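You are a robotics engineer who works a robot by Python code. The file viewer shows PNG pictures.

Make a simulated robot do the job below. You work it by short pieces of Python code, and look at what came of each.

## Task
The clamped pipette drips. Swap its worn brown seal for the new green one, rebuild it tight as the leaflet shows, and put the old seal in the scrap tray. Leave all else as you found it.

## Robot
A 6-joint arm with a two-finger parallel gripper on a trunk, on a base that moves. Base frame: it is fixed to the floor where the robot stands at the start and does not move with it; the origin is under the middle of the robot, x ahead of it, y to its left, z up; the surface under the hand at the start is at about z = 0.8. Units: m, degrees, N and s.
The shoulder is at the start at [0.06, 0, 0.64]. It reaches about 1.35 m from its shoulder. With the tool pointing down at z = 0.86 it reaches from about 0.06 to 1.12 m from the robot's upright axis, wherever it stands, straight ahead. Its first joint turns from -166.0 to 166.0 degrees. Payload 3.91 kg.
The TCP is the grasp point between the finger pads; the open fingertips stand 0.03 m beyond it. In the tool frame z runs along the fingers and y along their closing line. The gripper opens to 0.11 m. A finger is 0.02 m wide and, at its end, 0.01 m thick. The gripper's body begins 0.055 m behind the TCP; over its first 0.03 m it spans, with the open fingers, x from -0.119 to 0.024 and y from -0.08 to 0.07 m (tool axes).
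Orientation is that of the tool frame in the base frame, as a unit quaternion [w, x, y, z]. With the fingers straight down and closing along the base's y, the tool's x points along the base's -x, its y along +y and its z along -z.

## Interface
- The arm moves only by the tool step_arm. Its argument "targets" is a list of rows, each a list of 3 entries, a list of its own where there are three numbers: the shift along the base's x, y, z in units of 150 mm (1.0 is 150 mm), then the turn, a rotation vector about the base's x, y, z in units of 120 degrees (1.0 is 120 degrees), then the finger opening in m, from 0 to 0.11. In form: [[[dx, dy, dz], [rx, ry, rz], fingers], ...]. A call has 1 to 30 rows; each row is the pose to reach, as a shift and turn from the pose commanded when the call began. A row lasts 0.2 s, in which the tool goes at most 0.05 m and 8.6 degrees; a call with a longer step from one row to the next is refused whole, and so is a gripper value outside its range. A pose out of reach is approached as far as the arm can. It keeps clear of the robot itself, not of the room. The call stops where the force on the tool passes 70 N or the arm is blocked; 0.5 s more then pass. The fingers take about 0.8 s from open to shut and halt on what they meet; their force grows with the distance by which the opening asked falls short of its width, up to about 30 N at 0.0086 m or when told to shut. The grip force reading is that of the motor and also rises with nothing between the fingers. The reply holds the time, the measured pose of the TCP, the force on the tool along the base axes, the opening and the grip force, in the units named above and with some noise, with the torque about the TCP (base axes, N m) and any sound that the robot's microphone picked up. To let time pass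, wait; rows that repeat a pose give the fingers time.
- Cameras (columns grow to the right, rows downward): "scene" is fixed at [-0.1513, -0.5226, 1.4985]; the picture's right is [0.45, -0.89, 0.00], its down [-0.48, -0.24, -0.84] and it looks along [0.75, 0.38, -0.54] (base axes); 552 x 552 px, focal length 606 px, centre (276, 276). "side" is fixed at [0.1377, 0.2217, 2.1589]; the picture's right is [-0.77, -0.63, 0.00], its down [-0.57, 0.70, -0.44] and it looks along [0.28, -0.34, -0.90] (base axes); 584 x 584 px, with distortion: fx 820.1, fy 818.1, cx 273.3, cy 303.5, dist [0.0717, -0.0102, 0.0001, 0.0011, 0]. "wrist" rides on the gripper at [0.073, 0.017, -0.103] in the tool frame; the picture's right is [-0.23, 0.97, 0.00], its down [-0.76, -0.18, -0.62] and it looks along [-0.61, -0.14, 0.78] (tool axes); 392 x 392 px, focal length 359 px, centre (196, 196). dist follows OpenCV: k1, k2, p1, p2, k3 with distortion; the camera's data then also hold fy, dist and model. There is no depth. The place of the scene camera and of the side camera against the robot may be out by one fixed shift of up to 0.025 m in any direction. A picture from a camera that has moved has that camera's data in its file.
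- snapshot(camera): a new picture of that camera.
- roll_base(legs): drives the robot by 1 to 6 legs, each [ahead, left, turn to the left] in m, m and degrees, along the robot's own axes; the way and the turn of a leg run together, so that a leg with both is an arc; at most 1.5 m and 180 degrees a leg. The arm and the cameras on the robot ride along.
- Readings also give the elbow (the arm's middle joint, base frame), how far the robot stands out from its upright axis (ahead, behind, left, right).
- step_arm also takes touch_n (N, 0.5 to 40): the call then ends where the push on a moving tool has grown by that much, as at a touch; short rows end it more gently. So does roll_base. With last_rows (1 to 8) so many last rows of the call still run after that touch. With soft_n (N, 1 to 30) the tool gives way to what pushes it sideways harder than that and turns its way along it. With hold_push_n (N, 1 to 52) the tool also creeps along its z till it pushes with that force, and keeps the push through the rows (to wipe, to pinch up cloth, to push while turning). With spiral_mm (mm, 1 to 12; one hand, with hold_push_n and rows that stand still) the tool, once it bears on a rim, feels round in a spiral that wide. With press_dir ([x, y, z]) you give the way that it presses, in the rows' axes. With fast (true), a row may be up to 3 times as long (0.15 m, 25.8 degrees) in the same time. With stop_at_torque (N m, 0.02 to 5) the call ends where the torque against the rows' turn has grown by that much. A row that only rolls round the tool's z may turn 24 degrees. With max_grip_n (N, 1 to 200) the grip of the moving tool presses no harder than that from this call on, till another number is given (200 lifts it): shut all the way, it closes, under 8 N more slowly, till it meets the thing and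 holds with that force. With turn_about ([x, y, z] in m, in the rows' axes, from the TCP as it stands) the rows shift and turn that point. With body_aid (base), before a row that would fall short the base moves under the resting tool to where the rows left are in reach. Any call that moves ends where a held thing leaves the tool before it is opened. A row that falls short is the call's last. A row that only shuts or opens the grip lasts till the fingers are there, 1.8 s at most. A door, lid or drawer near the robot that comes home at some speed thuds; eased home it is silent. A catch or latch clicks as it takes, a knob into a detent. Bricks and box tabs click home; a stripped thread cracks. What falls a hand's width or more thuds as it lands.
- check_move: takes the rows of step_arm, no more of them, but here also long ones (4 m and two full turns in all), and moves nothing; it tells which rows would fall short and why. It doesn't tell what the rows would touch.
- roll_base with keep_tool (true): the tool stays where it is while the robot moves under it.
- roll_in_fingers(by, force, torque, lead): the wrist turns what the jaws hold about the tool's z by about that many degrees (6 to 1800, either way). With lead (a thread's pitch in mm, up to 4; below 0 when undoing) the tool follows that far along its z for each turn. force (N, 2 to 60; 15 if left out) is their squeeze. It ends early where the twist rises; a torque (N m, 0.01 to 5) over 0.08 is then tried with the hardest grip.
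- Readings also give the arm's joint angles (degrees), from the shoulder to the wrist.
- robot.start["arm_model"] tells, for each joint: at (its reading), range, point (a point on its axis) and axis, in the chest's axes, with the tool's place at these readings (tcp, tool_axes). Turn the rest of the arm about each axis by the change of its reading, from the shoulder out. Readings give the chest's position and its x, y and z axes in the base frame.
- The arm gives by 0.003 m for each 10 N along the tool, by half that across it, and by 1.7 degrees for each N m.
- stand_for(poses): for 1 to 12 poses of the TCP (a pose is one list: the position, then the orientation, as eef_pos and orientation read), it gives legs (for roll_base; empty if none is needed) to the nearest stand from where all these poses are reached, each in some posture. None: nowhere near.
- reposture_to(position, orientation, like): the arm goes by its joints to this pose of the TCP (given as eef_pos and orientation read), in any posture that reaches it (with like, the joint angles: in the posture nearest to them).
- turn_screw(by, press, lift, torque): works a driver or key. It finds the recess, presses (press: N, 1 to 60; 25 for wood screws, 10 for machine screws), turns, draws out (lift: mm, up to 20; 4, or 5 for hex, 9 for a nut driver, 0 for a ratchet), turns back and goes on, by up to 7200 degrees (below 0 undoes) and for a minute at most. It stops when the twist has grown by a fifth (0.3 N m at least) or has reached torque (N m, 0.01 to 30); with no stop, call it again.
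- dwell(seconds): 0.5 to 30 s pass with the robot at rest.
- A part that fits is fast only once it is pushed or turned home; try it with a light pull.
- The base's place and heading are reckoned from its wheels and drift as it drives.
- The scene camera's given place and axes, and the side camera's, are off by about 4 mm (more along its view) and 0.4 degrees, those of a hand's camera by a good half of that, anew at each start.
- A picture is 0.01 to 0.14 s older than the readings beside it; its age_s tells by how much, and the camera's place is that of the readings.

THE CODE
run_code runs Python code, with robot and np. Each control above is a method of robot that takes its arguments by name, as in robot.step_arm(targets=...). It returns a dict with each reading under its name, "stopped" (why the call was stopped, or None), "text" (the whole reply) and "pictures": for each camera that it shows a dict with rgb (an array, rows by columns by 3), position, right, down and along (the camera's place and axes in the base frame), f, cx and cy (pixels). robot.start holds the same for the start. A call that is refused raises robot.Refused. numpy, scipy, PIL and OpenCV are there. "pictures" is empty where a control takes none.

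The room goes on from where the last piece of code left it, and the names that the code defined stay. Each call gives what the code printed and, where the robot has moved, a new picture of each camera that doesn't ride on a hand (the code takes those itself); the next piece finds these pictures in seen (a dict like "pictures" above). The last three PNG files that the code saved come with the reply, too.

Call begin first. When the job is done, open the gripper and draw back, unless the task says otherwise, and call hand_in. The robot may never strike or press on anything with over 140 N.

Request:
begin()

```text
The code runs in /workdir/runs/start0.
clock: 0.0
eef_pos: [0.5608, 0.2055, 1.1384]
orientation: [-0.001, 0.0, 1.0, 0.0]
contact_force: [-0.4, -0.3, 0.3]
wrist_torque: [-0.03, -0.01, 0.03]
gripper_width: 0.1102
gripper_force: 0.0
joint angles: [-22.4, -4.4, 0.0, 87.6, 0.0, 96.7, 22.3]
elbow: [0.0595, 0.0005, 1.2358]
robot x, y, heading: [-0.0042, 0.0027, 0.1]
stands out: [0.682, 0.305, 0.305, 0.305]
chest position: [0.0612, 0.0004, 0.6389]
chest axes: [[1.0, 0.0, -0.0025], [0.0, 1.0, -0.0006], [0.0025, 0.0006, 1.0]]
at 0 s; pictures: scene, side
```

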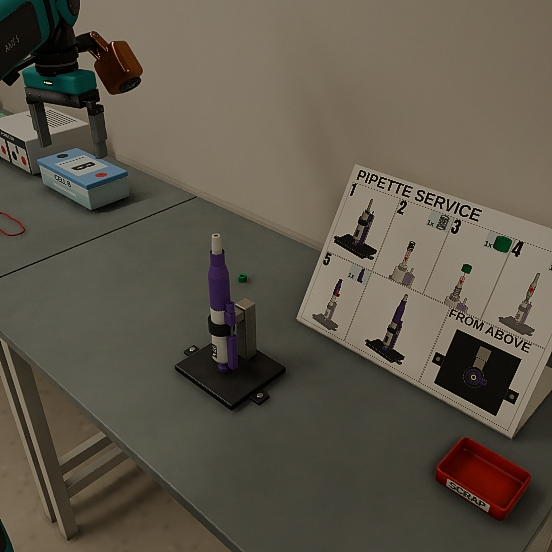

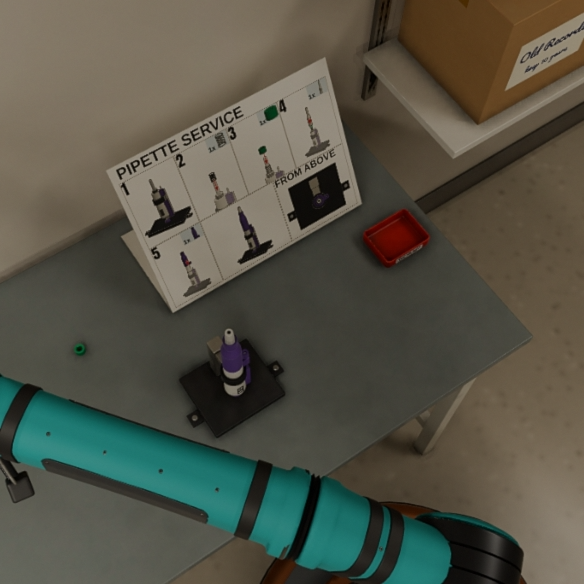

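```python
from PIL import Image
import cv2
print(robot.start.keys())
print(robot.start['arm_model'])
for k,v in robot.start['pictures'].items():
    print(k,{a:b for a,b in v.items() if a!='rgb'})
def save(img,name,box=None,s=3):
    if box is not None:
        img=img[box[1]:box[3],box[0]:box[2]]
    Image.fromarray(img).resize((int(img.shape[1]*s),int(img.shape[0]*s)),Image.BICUBIC).save(name)
p=robot.start['pictures']
save(p['scene']['rgb'],'a.png',(290,150,552,440),4)
save(p['scene']['rgb'],'b.png',(160,220,300,420),5)
r=robot.snapshot(camera='wrist')
print(r.keys())
w=r['pictures']['wrist']
print({a:b for a,b in w.items() if a!='rgb'})
save(w['rgb'],'c.png',None,2)
```

```text
dict_keys(['stopped', 'text', 'clock', 'eef_pos', 'orientation', 'contact_force', 'wrist_torque', 'gripper_width', 'gripper_force', 'joint angles', 'elbow', 'robot x, y, heading', 'stands out', 'chest position', 'chest axes', 'pictures', 'arm_model'])
{'at': [-22.37, -4.43, 0.0, 87.64, -0.04, 96.66, 22.34], 'range': [[-164.0, 164.0], [-84.0, 118.0], [0.0, 0.0], [2.0, 147.0], [-164.0, 164.0], [-115.0, 115.0], [-172.0, 172.0]], 'point': [[-0.0012, -0.0003, -0.1493], [-0.0016, -0.0004, 0.0007], [-0.0147, -0.0057, 0.1779], [-0.0027, -0.0006, 0.5953], [0.1528, 0.0634, 0.6623], [0.4944, 0.204, 0.7072], [0.4948, 0.204, 0.6372]], 'axis': [[0.0025, 0.0006, -1.0], [-0.3805, 0.9248, -0.0004], [0.0, 0.0, 0.0], [-0.3805, 0.9248, -0.0004], [0.918, 0.3778, 0.1206], [-0.3804, 0.9248, -0.001], [0.0047, 0.0008, -1.0]], 'slides': [False, False, False, False, False, False, False], 'tcp': [0.4954, 0.2041, 0.5022], 'tool_axes': [[-1.0, -0.0004, -0.0047], [-0.0004, 1.0, 0.0008], [0.0047, 0.0008, -1.0]]}
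scene {'position': array([-0.1513, -0.5226,  1.4985]), 'right': array([ 0.4521, -0.892 ,  0.    ]), 'down': array([-0.4822, -0.2444, -0.8413]), 'along': array([ 0.7504,  0.3803, -0.5405]), 'f': 606.3, 'cx': 276.0, 'cy': 276.0, 'age_s': 0.084}
wrist {'position': array([0.4874, 0.223 , 1.2415]), 'right': array([2.269e-01, 9.739e-01, 9.000e-04]), 'down': array([ 0.7621, -0.1782,  0.6225]), 'along': array([ 0.6064, -0.1406, -0.7826]), 'f': 358.8, 'cx': 196.0, 'cy': 196.0, 'age_s': 0.018}
side {'position': array([0.1377, 0.2217, 2.1589]), 'right': array([-0.7736, -0.6337,  0.    ]), 'down': array([-0.5704,  0.6963, -0.4356]), 'along': array([ 0.2761, -0.337 , -0.9001]), 'f': 820.1, 'cx': 273.3, 'cy': 303.5, 'fy': 818.1, 'dist': array([ 0.0717, -0.0102,  0.0001,  0.0011,  0.    ]), 'model': 'radial', 'age_s': 0.042}
dict_keys(['stopped', 'text', 'taken', 'pictures'])
{'position': array([0.4874, 0.223 , 1.2415]), 'right': array([2.269e-01, 9.739e-01, 9.000e-04]), 'down': array([ 0.7621, -0.1782,  0.6225]), 'along': array([ 0.6064, -0.1406, -0.7826]), 'f': 358.8, 'cx': 196.0, 'cy': 196.0, 'age_s': 0.018}
at 0 s; pictures: a.png, b.png, c.png
```

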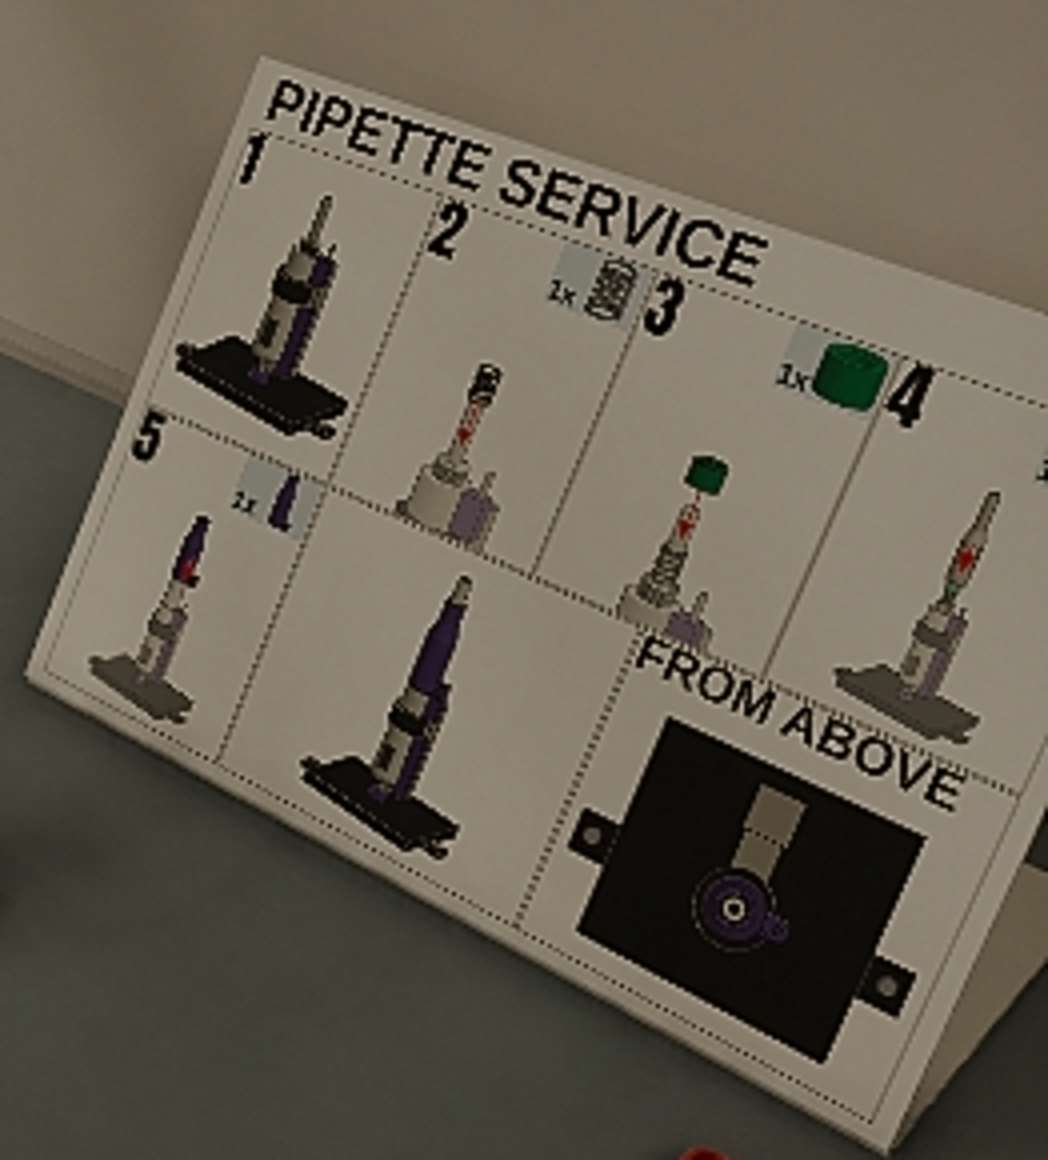

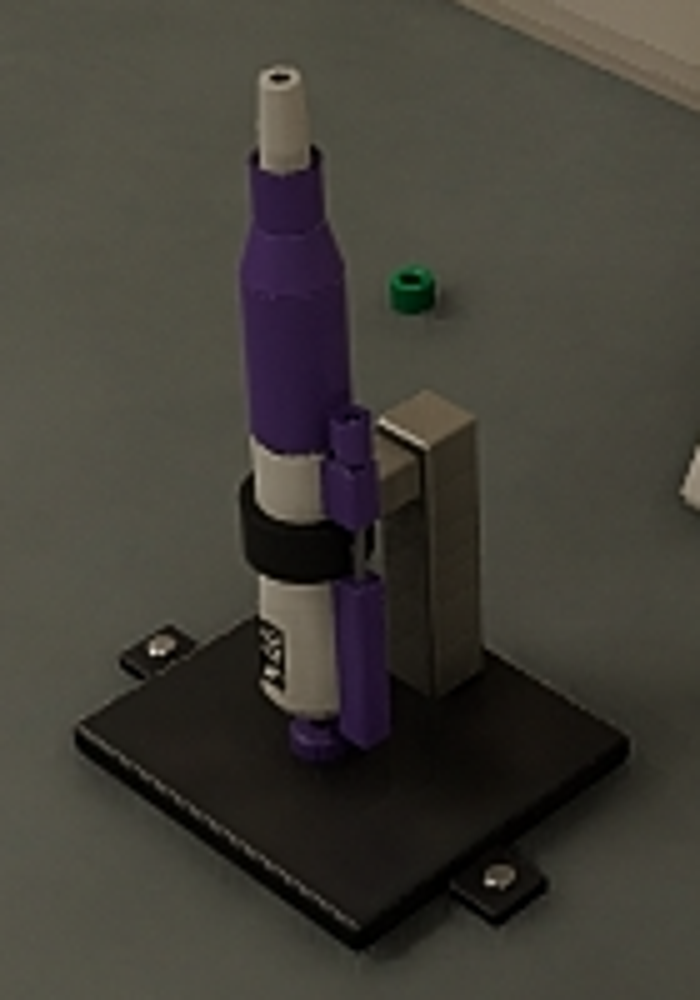

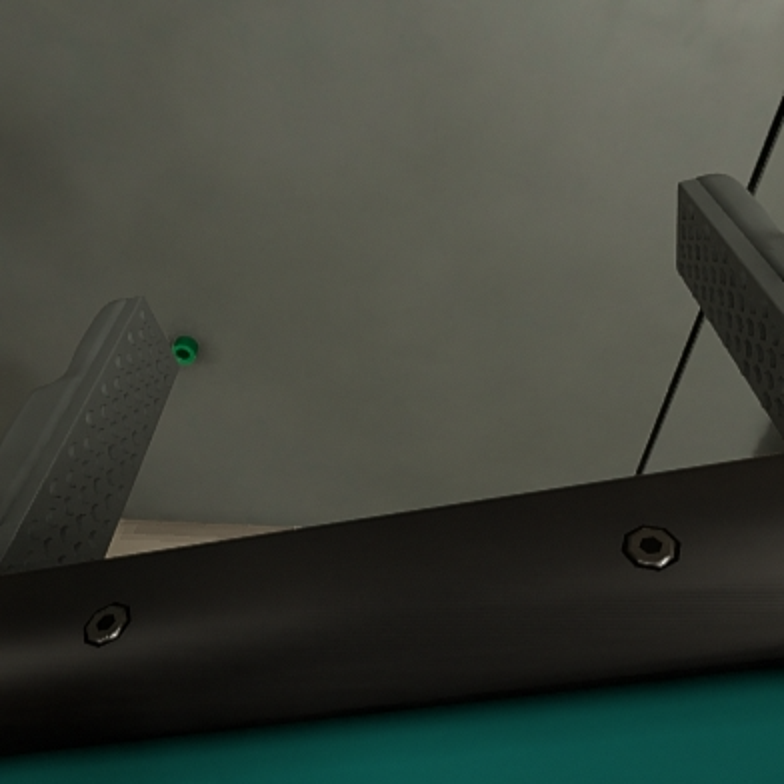

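```python
from scipy.spatial.transform import Rotation as Rot
def ray(c,u,v):
    if 'dist' in c:
        K=np.array([[c['f'],0,c['cx']],[0,c['fy'],c['cy']],[0,0,1]])
        x,y=cv2.undistortPoints(np.array([[[u,v]]],float),K,np.array(c['dist']))[0,0]
    else:
        x=(u-c['cx'])/c['f'];y=(v-c['cy'])/c['f']
    d=c['along']+x*c['right']+y*c['down']
    return np.array(c['position']),d/np.linalg.norm(d)
def proj(c,P):
    d=np.array(P)-c['position']
    x=d@c['right']/(d@c['along']);y=d@c['down']/(d@c['along'])
    if 'dist' in c:
        k1,k2,p1,p2,k3=c['dist'];r2=x*x+y*y
        s=1+k1*r2+k2*r2*r2
        x,y=x*s+2*p1*x*y+p2*(r2+2*x*x),y*s+p1*(r2+2*y*y)+2*p2*x*y
        return np.array([c['cx']+c['f']*x,c['cy']+c['fy']*y])
    return np.array([c['cx']+c['f']*x,c['cy']+c['f']*y])
def tri(obs):
    A=np.zeros((3,3));b=np.zeros(3)
    for c,u,v in obs:
        o,d=ray(c,u,v);M=np.eye(3)-np.outer(d,d);A+=M;b+=M@o
    P=np.linalg.solve(A,b)
    return P,[np.round(proj(c,P)-[u,v],1) for c,u,v in obs]
def onz(c,u,v,z):
    o,d=ray(c,u,v);return o+d*(z-o[2])/d[2]
S0=p['scene'];D0=p['side'];W0=w
print('tip',tri([(S0,216,235),(D0,229,332)]))
print('seal',tri([(S0,242.5,276),(D0,80,348)]),tri([(S0,242.5,276),(D0,80,348),(W0,92,176)]))
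print('bolt1',tri([(S0,192,349),(D0,195,418)]))
print('bolt2',tri([(S0,260,395.5),(D0,277,368)]))
print('tray',tri([(S0,483,475),(D0,397,238)]))
print('leaf TL',tri([(S0,355,164),(D0,107,170)]))
print('leaf BL',tri([(S0,296,319),(D0,174,312)]))
print('leaf BR',tri([(S0,512,438),(D0,361,205)]))
save(D0['rgb'],'a.png',(100,50,380,320),4)
save(D0['rgb'],'b.png',(170,310,300,450),6)
```

```text
tip (array([ 0.48710839, -0.10486729,  1.08170645]), [array([ 1. , -0.6]), array([0.1, 1.1])])
seal (array([0.74905918, 0.00748432, 0.83043774]), [array([ 1.3, -0.8]), array([0.2, 1.7])]) (array([0.74770455, 0.0088725 , 0.82670332]), [array([0.4, 0.9]), array([0.6, 3.5]), array([-0.9,  4.8])])
bolt1 (array([ 0.51089117, -0.02586706,  0.82569655]), [array([ 1. , -0.6]), array([0.2, 1.1])])
bolt2 (array([ 0.46188657, -0.18430323,  0.82613775]), [array([ 0.4, -0.2]), array([0. , 0.3])])
tray (array([ 0.45232338, -0.52528042,  0.83660929]), [array([-0.9,  0.5]), array([-0. , -0.8])])
leaf TL (array([ 0.81436518, -0.19245023,  1.08660507]), [array([ 1.3, -0.9]), array([-0.1,  1.7])])
leaf BL (array([ 0.67187558, -0.14946285,  0.82527195]), [array([ 1.2, -0.8]), array([0.1, 1.4])])
leaf BR (array([ 0.55212523, -0.54995406,  0.82188536]), [array([-0.9,  0.5]), array([ 0. , -0.9])])
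at 0 s; pictures: a.png, b.png
```

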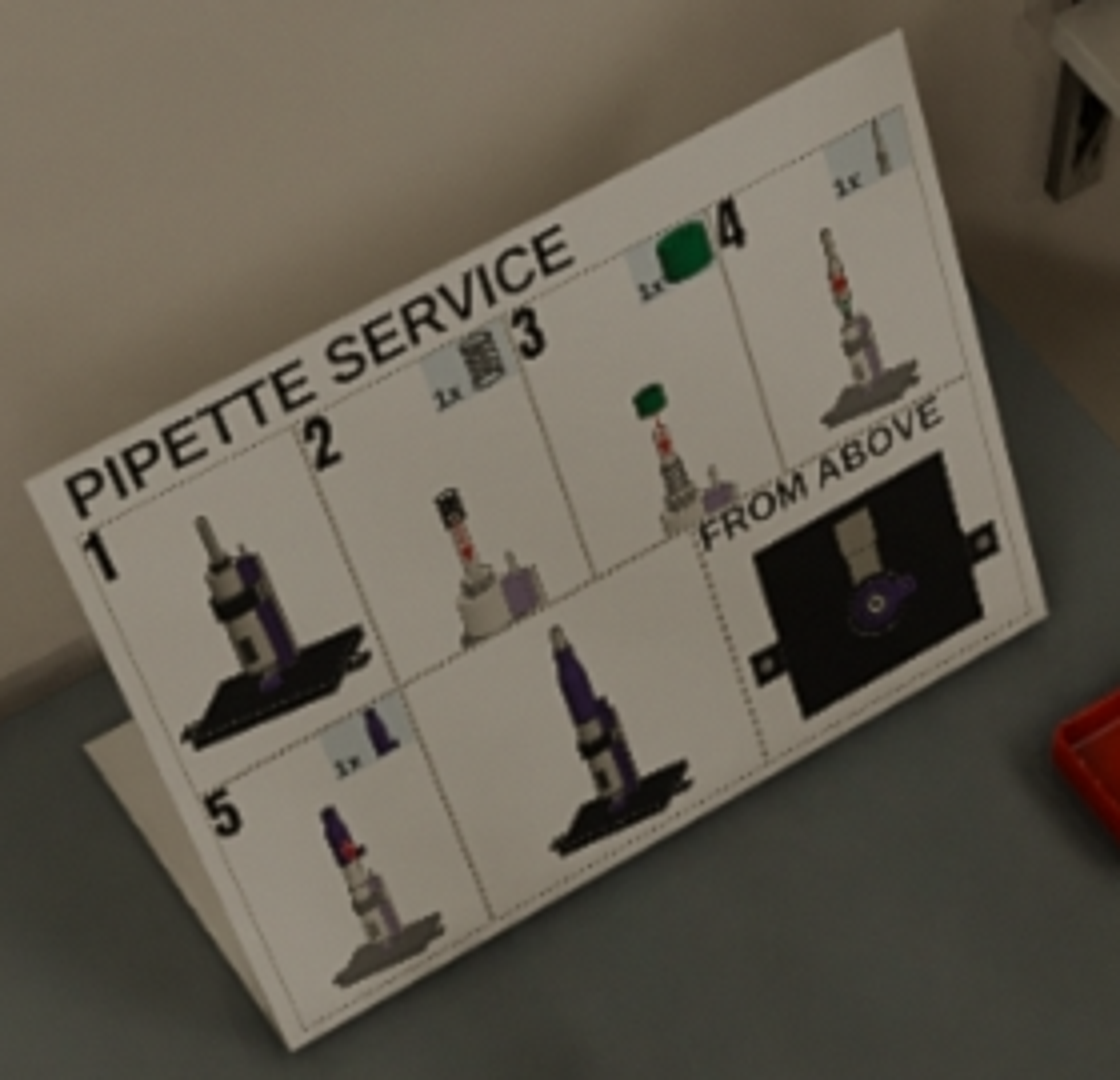

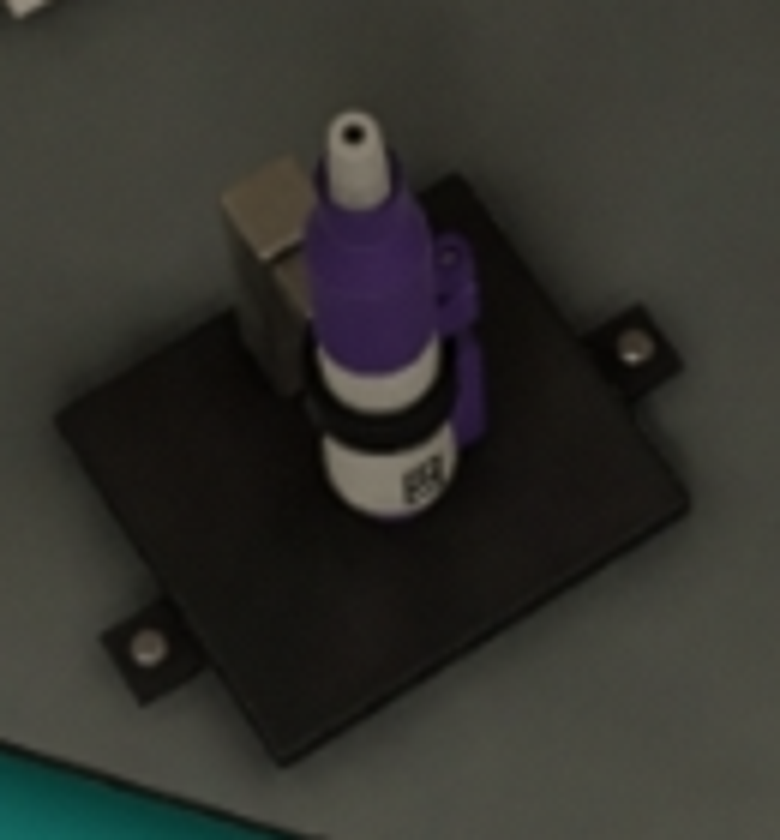

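```python
def q2R(q): return Rot.from_quat([q[1],q[2],q[3],q[0]])
def R2q(R):
    x,y,z,w_=R.as_quat();return [w_,x,y,z]
RD=q2R([0,0,1,0])
def RZ(a): return Rot.from_euler('z',a,degrees=True)
def RY(a): return Rot.from_euler('y',a,degrees=True)
def RX(a): return Rot.from_euler('x',a,degrees=True)
class St: pass
st=St();st.p=np.array(robot.start['eef_pos']);st.R=q2R(robot.start['orientation']);st.g=0.11;st.r=robot.start
def show(r):
    R=q2R(r['orientation']);e=(R*RD.inv()).as_euler('ZYX',degrees=True)
    print('t',r['clock'],'p',np.round(r['eef_pos'],4),'ypr',np.round(e,1),'F',r['contact_force'],'T',r['wrist_torque'],'w',r['gripper_width'],'gf',r['gripper_force'],'stop:',r['stopped'])
    for l in r['text'].split('\n'):
        if any(k in l.lower() for k in ['sound','heard','click','thud','microph']): print('   >>',l)
def rows_to(P,R,g,step=0.04,astep=7.5,hold=0):
    dp=np.array(P)-st.p;rv=(R*st.R.inv()).as_rotvec(degrees=True)
    n=int(max(1,np.ceil(np.linalg.norm(dp)/step-1e-9),np.ceil(np.linalg.norm(rv)/astep-1e-9)))
    rows=[[list(dp*i/n/0.15),list(rv*i/n/120),g] for i in range(1,n+1)]
    return rows+[rows[-1]]*hold
def sync(r):
    st.p=np.array(r['eef_pos']);st.R=q2R(r['orientation']);st.r=r
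def go(P=None,R=None,g=None,step=0.04,astep=7.5,hold=0,quiet=False,**kw):
    P=st.p.copy() if P is None else np.array(P,float);R=st.R if R is None else R;g=st.g if g is None else g
    while True:
        rows=rows_to(P,R,g,step,astep,hold)
        last=len(rows)<=30
        if not last: rows=rows[:min(30,len(rows)-hold-1)]
        r=robot.step_arm(targets=rows,**kw);st.g=g;st.r=r
        if r['stopped']:
            sync(r);break
        st.p=st.p+np.array(rows[-1][0])*0.15;st.R=Rot.from_rotvec(np.array(rows[-1][1])*120,degrees=True)*st.R
        if last:break
    if not quiet: show(r)
    return r
def chk(P,R):
    dp=np.array(P)-st.p;rv=(R*st.R.inv()).as_rotvec(degrees=True)
    print(robot.check_move(targets=[[list(dp/0.15),list(rv/120),st.g]])['text'])
def snap(c='wrist'):
    return robot.snapshot(camera=c)['pictures'][c]
CAMP=np.array([0.073,0.017,-0.103])
chk([0.56,0.2,1.22],RD)
chk([0.50,-0.33,1.12],RZ(-10)*RY(-30)*RD)
chk([0.50,-0.1,1.22],RD)
chk([0.50,-0.1,1.3],RD)
```

```text
every row is in reach
every row is in reach
every row is in reach
every row is in reach
at 0 s; pictures: scene, side
```

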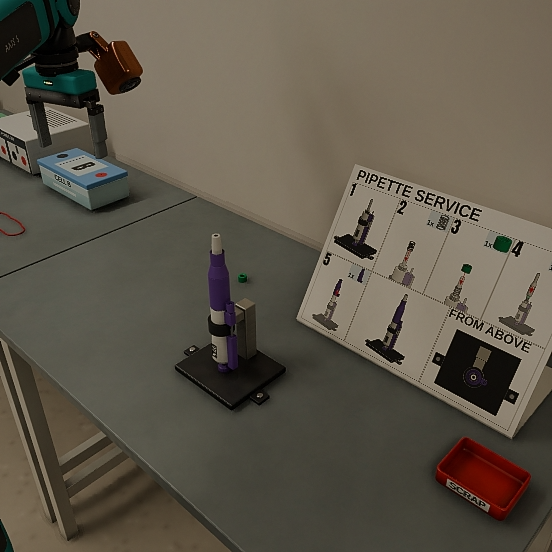

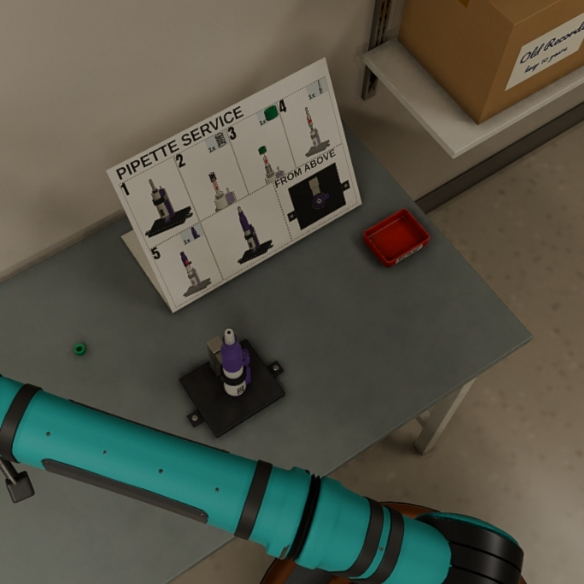

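```python
go([0.56,0.2,1.22],RD)
go([0.50,-0.33,1.22],RD)
r=go([0.52,-0.33,1.12],RZ(-6)*RY(-28)*RD)
print(r['text'])
w=snap();W1=w
save(w['rgb'][::-1,::-1],'a.png',None,3)
```

```text
t 2.1 p [0.5606 0.1984 1.2207] ypr [-0.   0.1 -0.1] F [0.5, -0.6, 0.1] T [0.0, 0.02, -0.03] w 0.1102 gf 0.0 stop: None
t 6.3 p [ 0.4989 -0.3309  1.2218] ypr [0.  0.1 0. ] F [1.2, 0.8, 0.3] T [0.01, 0.0, 0.0] w 0.1102 gf 0.0 stop: None
t 7.7 p [ 0.5199 -0.3306  1.1204] ypr [ -6.  -28.2  -0. ] F [-0.4, -0.1, -0.5] T [0.01, 0.04, 0.0] w 0.1102 gf 0.1 stop: None
clock: 7.7
eef_pos: [0.5199, -0.3306, 1.1204]
orientation: [0.243, 0.051, 0.969, -0.013]
contact_force: [-0.4, -0.1, -0.5]
wrist_torque: [0.01, 0.04, 0.0]
gripper_width: 0.1102
gripper_force: 0.1
joint angles: [41.4, -10.6, 0.0, 98.0, 16.9, 69.7, -38.0]
elbow: [0.0106, 0.0408, 1.2299]
joints allow a turn about the tool's z of: [210.0, -130.0]
robot x, y, heading: [-0.0042, 0.0027, 0.1]
stands out: [0.595, 0.305, 0.305, 0.422]
chest position: [0.0619, -0.0009, 0.6399]
chest axes: [[1.0, 0.0, -0.0019], [0.0, 1.0, 0.0008], [0.0019, -0.0008, 1.0]]
at 8 s; pictures: scene, side, a.png
```

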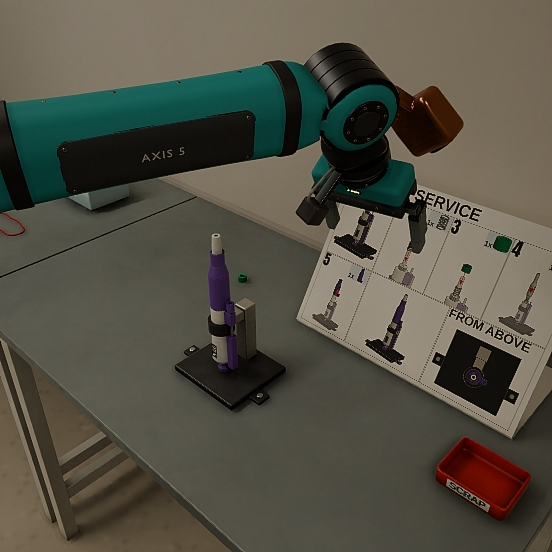

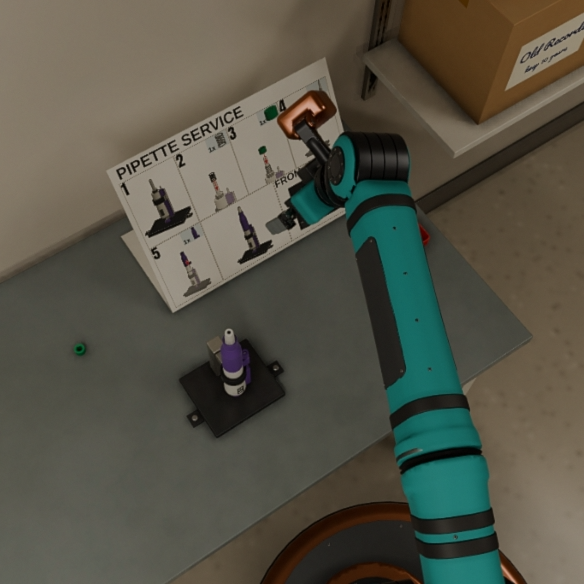

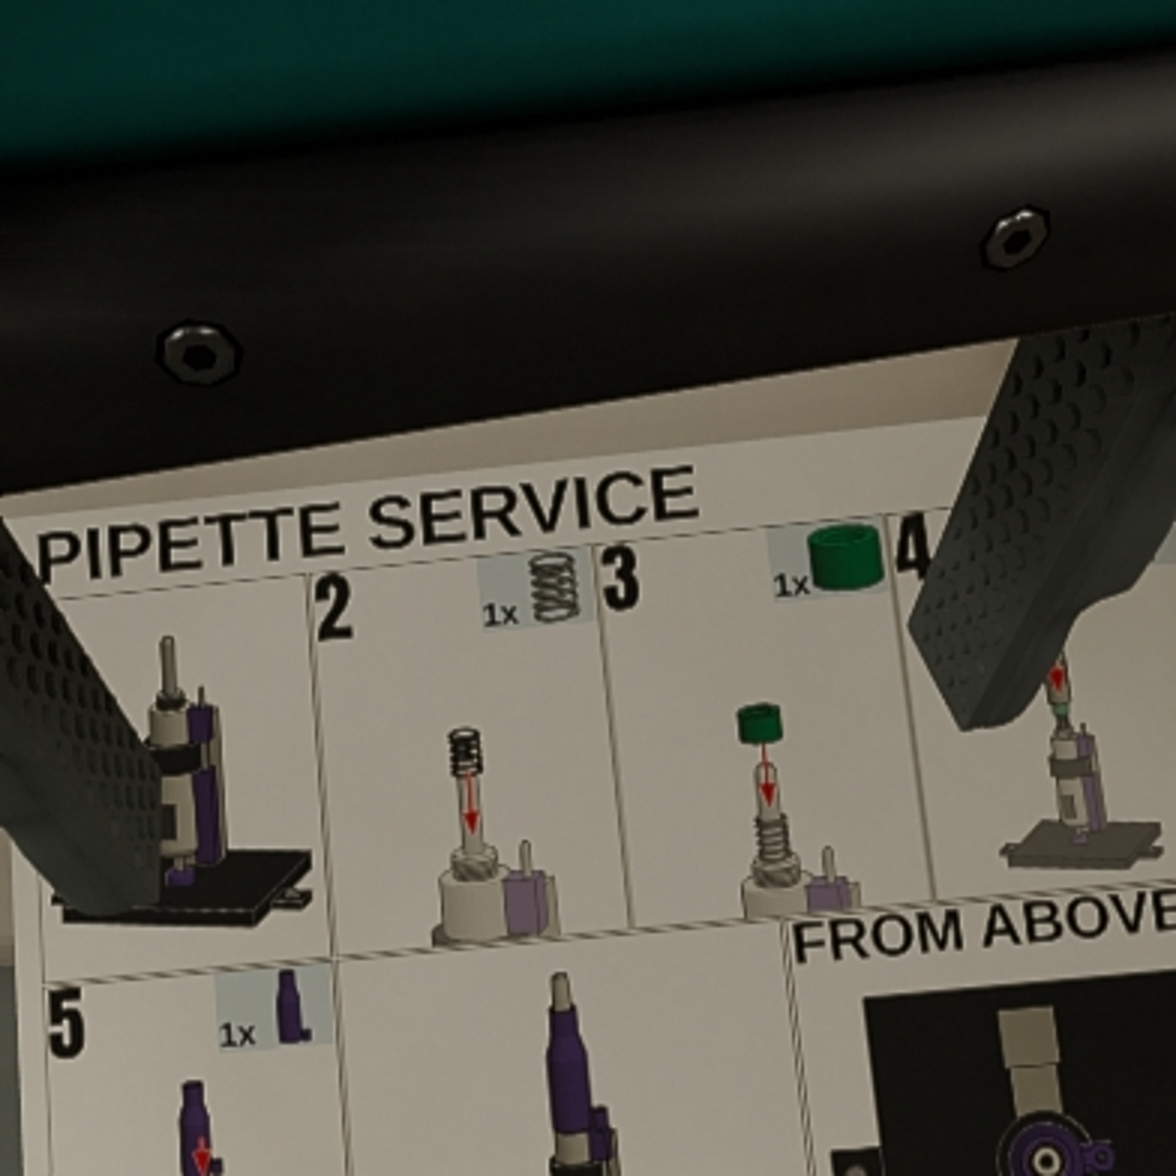

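```python
r=go([0.56,-0.46,1.06],RZ(-6)*RY(-28)*RD)
w=snap();W2=w
save(w['rgb'][::-1,::-1],'a.png',None,3)
r=go([0.55,-0.29,1.0],RZ(-2)*RY(-20)*RD)
w=snap();W3=w
save(w['rgb'][::-1,::-1],'b.png',None,3)
```

```text
t 9.1 p [ 0.5563 -0.4604  1.0616] ypr [ -6.1 -28.    0.3] F [0.8, 0.0, -0.7] T [0.01, 0.01, 0.0] w 0.1102 gf 0.0 stop: None
t 10.7 p [ 0.5507 -0.2868  0.9984] ypr [ -2.1 -19.9   0. ] F [0.3, -0.2, 0.1] T [-0.01, 0.0, -0.01] w 0.1102 gf 0.0 stop: None
at 11 s; pictures: scene, side, a.png, b.png
```

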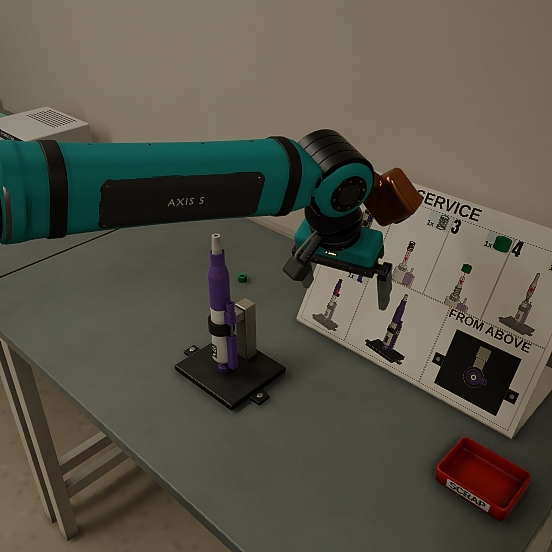

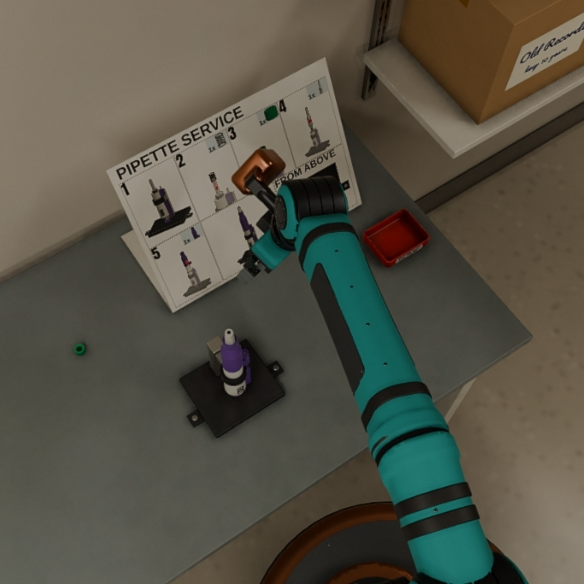

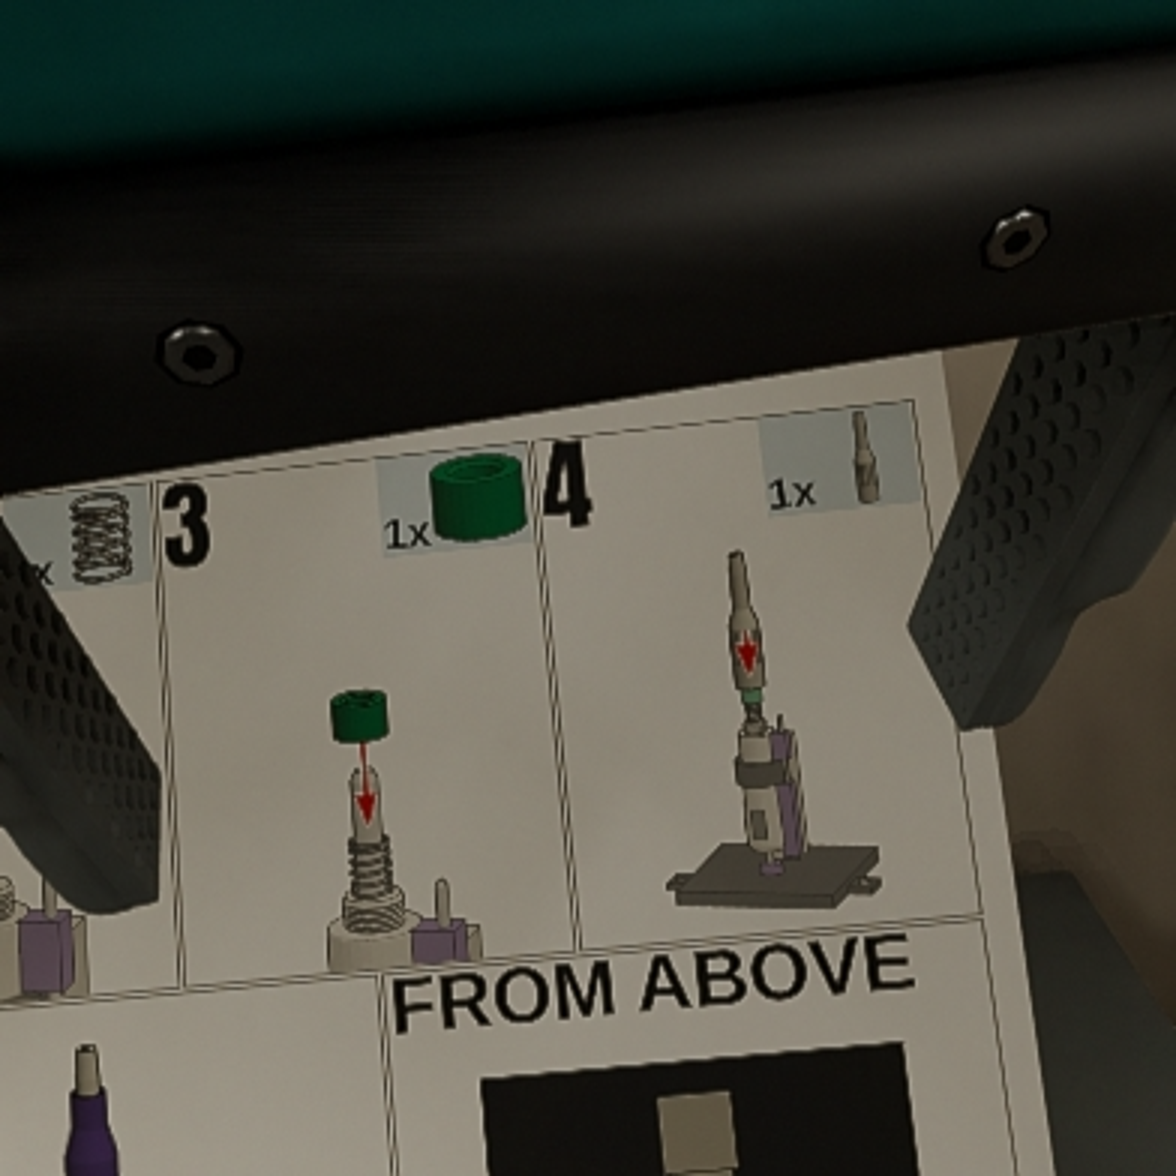

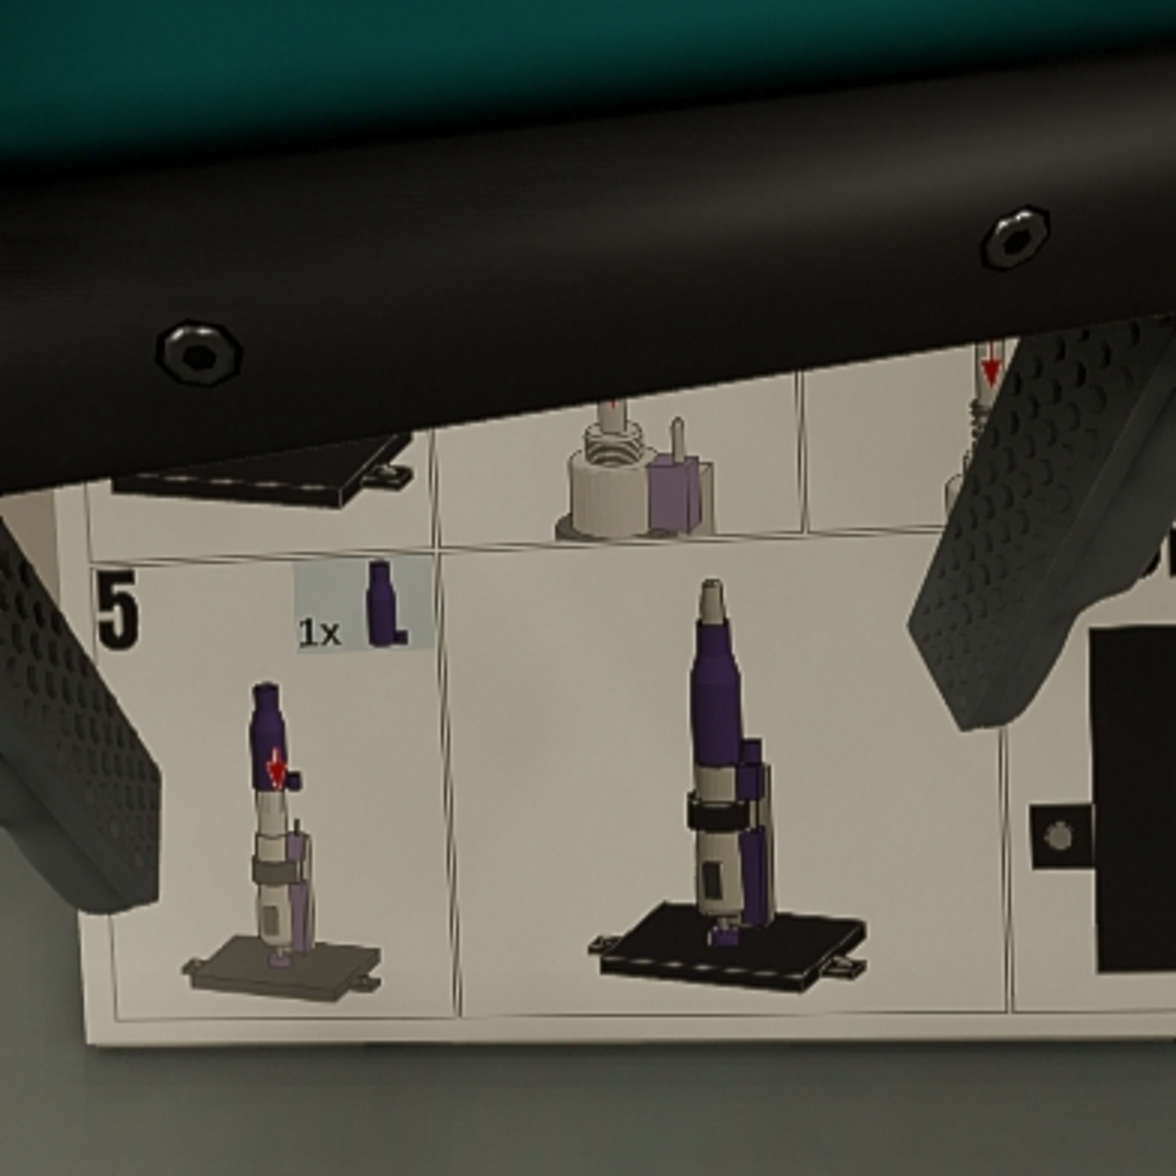

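```python
go([0.52,-0.30,1.17],RD)
go([0.487,-0.105,1.17],RD)
V={}
go([0.487,-0.105,1.13],RD,hold=2)
V[0]=snap();save(V[0]['rgb'][::-1,::-1],'a.png',None,3)
print(st.r['text'])
```

```text
t 12.2 p [ 0.5216 -0.3018  1.1709] ypr [ 0.2 -0.2 -0. ] F [0.4, 0.1, 0.5] T [0.01, -0.03, -0.02] w 0.1102 gf 0.1 stop: None
t 14.2 p [ 0.4846 -0.1064  1.1734] ypr [ 0.2 -0.2 -0. ] F [0.5, 0.9, 1.0] T [0.01, -0.01, 0.01] w 0.1102 gf 0.0 stop: None
t 15.1 p [ 0.487  -0.1059  1.1314] ypr [ 0.2 -0.1 -0. ] F [0.1, -0.1, -0.8] T [0.04, 0.01, 0.02] w 0.1102 gf 0.0 stop: None
clock: 15.1
eef_pos: [0.487, -0.1059, 1.1314]
orientation: [0.001, -0.002, 1.0, 0.0]
contact_force: [0.1, -0.1, -0.8]
mean force: [-0.05, -0.14, -0.9]
wrist_torque: [0.04, 0.01, 0.02]
gripper_width: 0.1102
gripper_force: 0.0
joint angles: [14.0, -14.2, 0.0, 97.2, 0.2, 96.7, -14.2]
elbow: [-0.0383, 0.0231, 1.2257]
joints allow a turn about the tool's z of: [180.0, -150.0]
robot x, y, heading: [-0.0042, 0.0027, 0.1]
stands out: [0.608, 0.305, 0.305, 0.305]
chest position: [0.0603, -0.0007, 0.6394]
chest axes: [[1.0, 0.0, -0.0017], [0.0, 1.0, 0.0002], [0.0017, -0.0002, 1.0]]
at 15 s; pictures: scene, side, a.png
```

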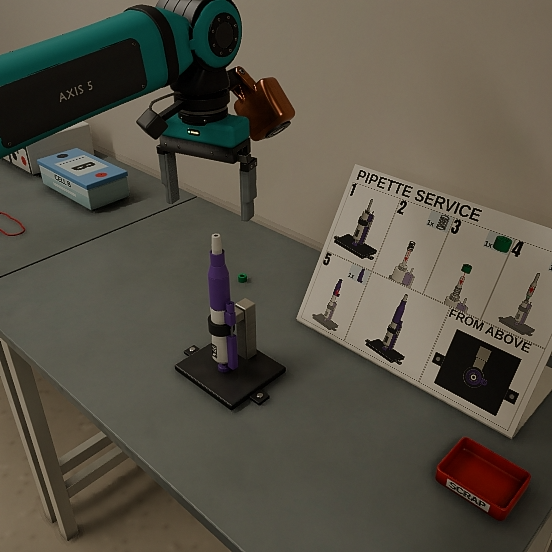

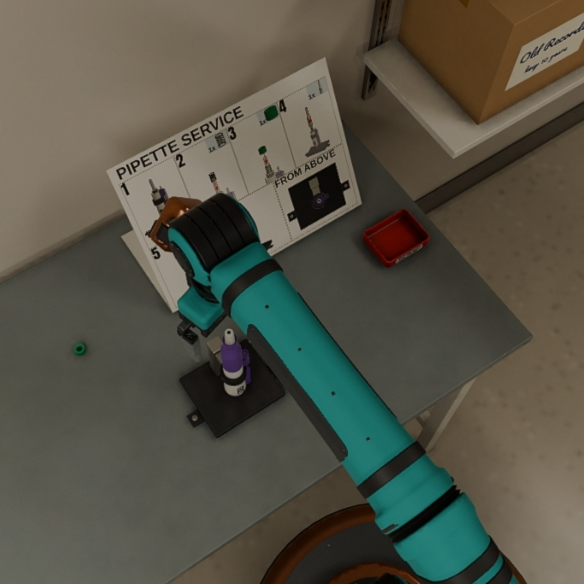

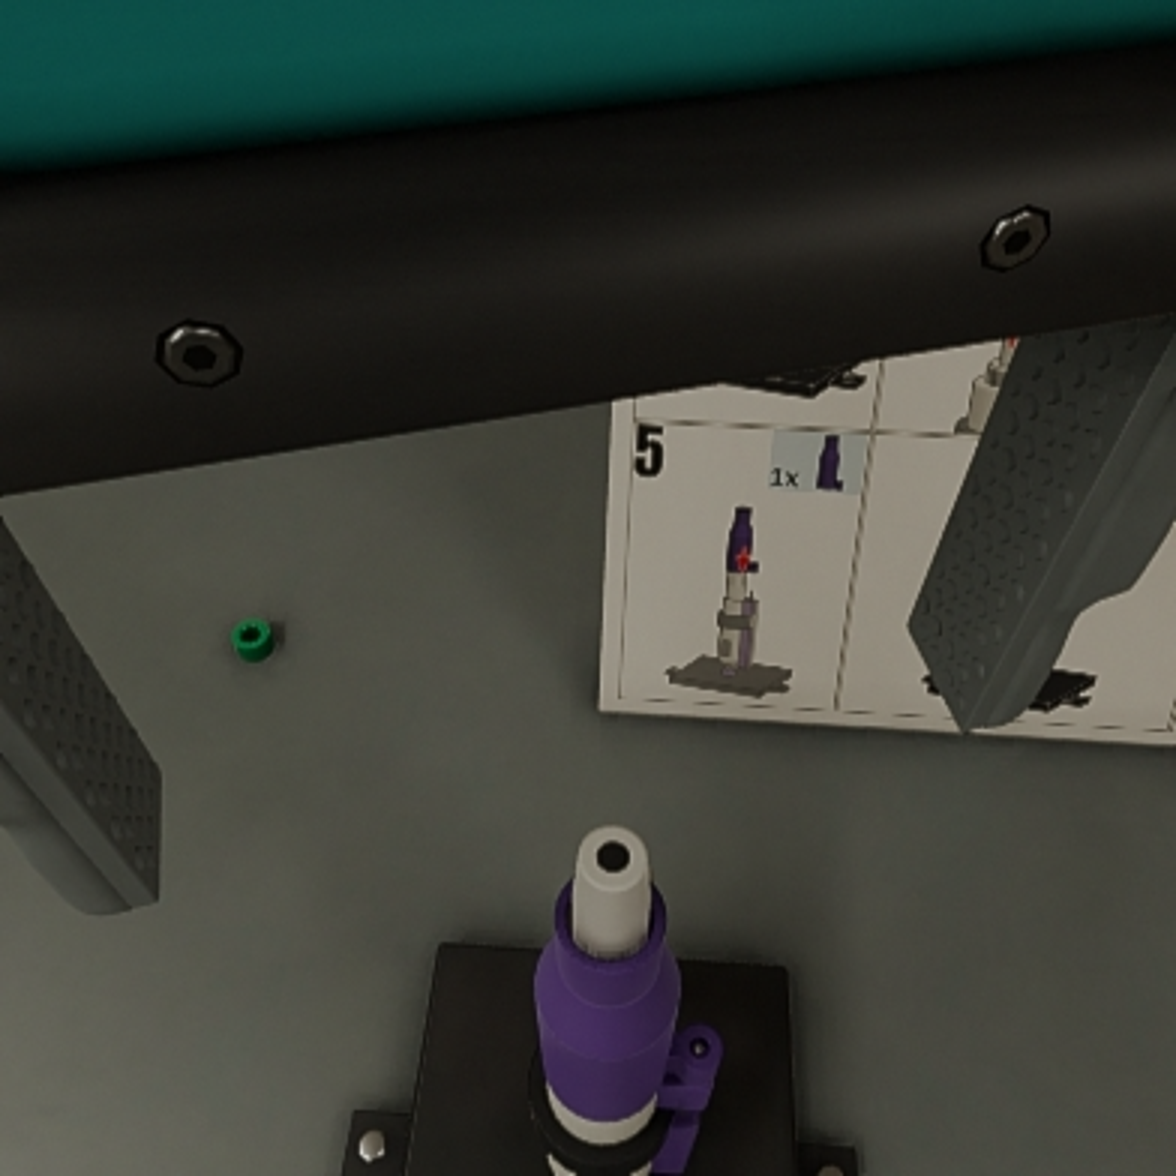

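```python
for i in range(4):
    w=snap();print(w['position'],w['along'],w['right'])
for a in [-60,-120,60,120,175]:
    go([0.487,-0.105,1.13],RZ(a)*RD,hold=3)
    V[a]=snap()
def mont(imgs,name,cols=3,s=1.5):
    h,w_=imgs[0].shape[:2];rows=(len(imgs)+cols-1)//cols
    M=np.zeros((rows*h,cols*w_,3),np.uint8)
    for i,im in enumerate(imgs): M[(i//cols)*h:(i//cols+1)*h,(i%cols)*w_:(i%cols+1)*w_]=im
    save(M,name,None,s)
mont([V[a]['rgb'][0:180,100:280] for a in [-120,-60,0,60,120,175]],'a.png',3,2.5)
```

```text
[ 0.4144 -0.0883  1.2353] [ 0.609  -0.1379 -0.7812] [0.2241 0.9746 0.0027]
[ 0.4144 -0.0883  1.2353] [ 0.609  -0.1379 -0.7812] [0.2241 0.9746 0.0027]
[ 0.4144 -0.0883  1.2353] [ 0.609  -0.1379 -0.7812] [0.2241 0.9746 0.0027]
[ 0.4144 -0.0883  1.2353] [ 0.609  -0.1379 -0.7812] [0.2241 0.9746 0.0027]
t 17.3 p [ 0.4867 -0.1052  1.1308] ypr [-59.8  -0.1   0.2] F [0.9, 0.1, 0.2] T [0.0, -0.01, 0.01] w 0.1102 gf 0.1 stop: None
t 19.6 p [ 0.4867 -0.1054  1.1306] ypr [-1.198e+02 -1.000e-01  2.000e-01] F [0.4, -0.3, -0.3] T [-0.01, 0.02, 0.04] w 0.1102 gf 0.1 stop: None
t 25.1 p [ 0.4865 -0.1072  1.1306] ypr [60.3 -0.  -0.2] F [0.6, 0.3, -0.2] T [-0.02, 0.01, -0.02] w 0.1102 gf 0.0 stop: None
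t 27.4 p [ 0.4871 -0.1048  1.1309] ypr [ 1.198e+02 -1.000e-01 -1.000e-01] F [-0.3, -0.5, -0.6] T [0.02, 0.01, 0.0] w 0.1102 gf 0.0 stop: None
t 29.1 p [ 0.4878 -0.1044  1.1308] ypr [159.   -0.4   0.3] F [-1.1, -0.5, -0.5] T [-0.01, 0.03, 0.01] w 0.1102 gf 0.1 stop: None
at 29 s; pictures: scene, side, a.png
```

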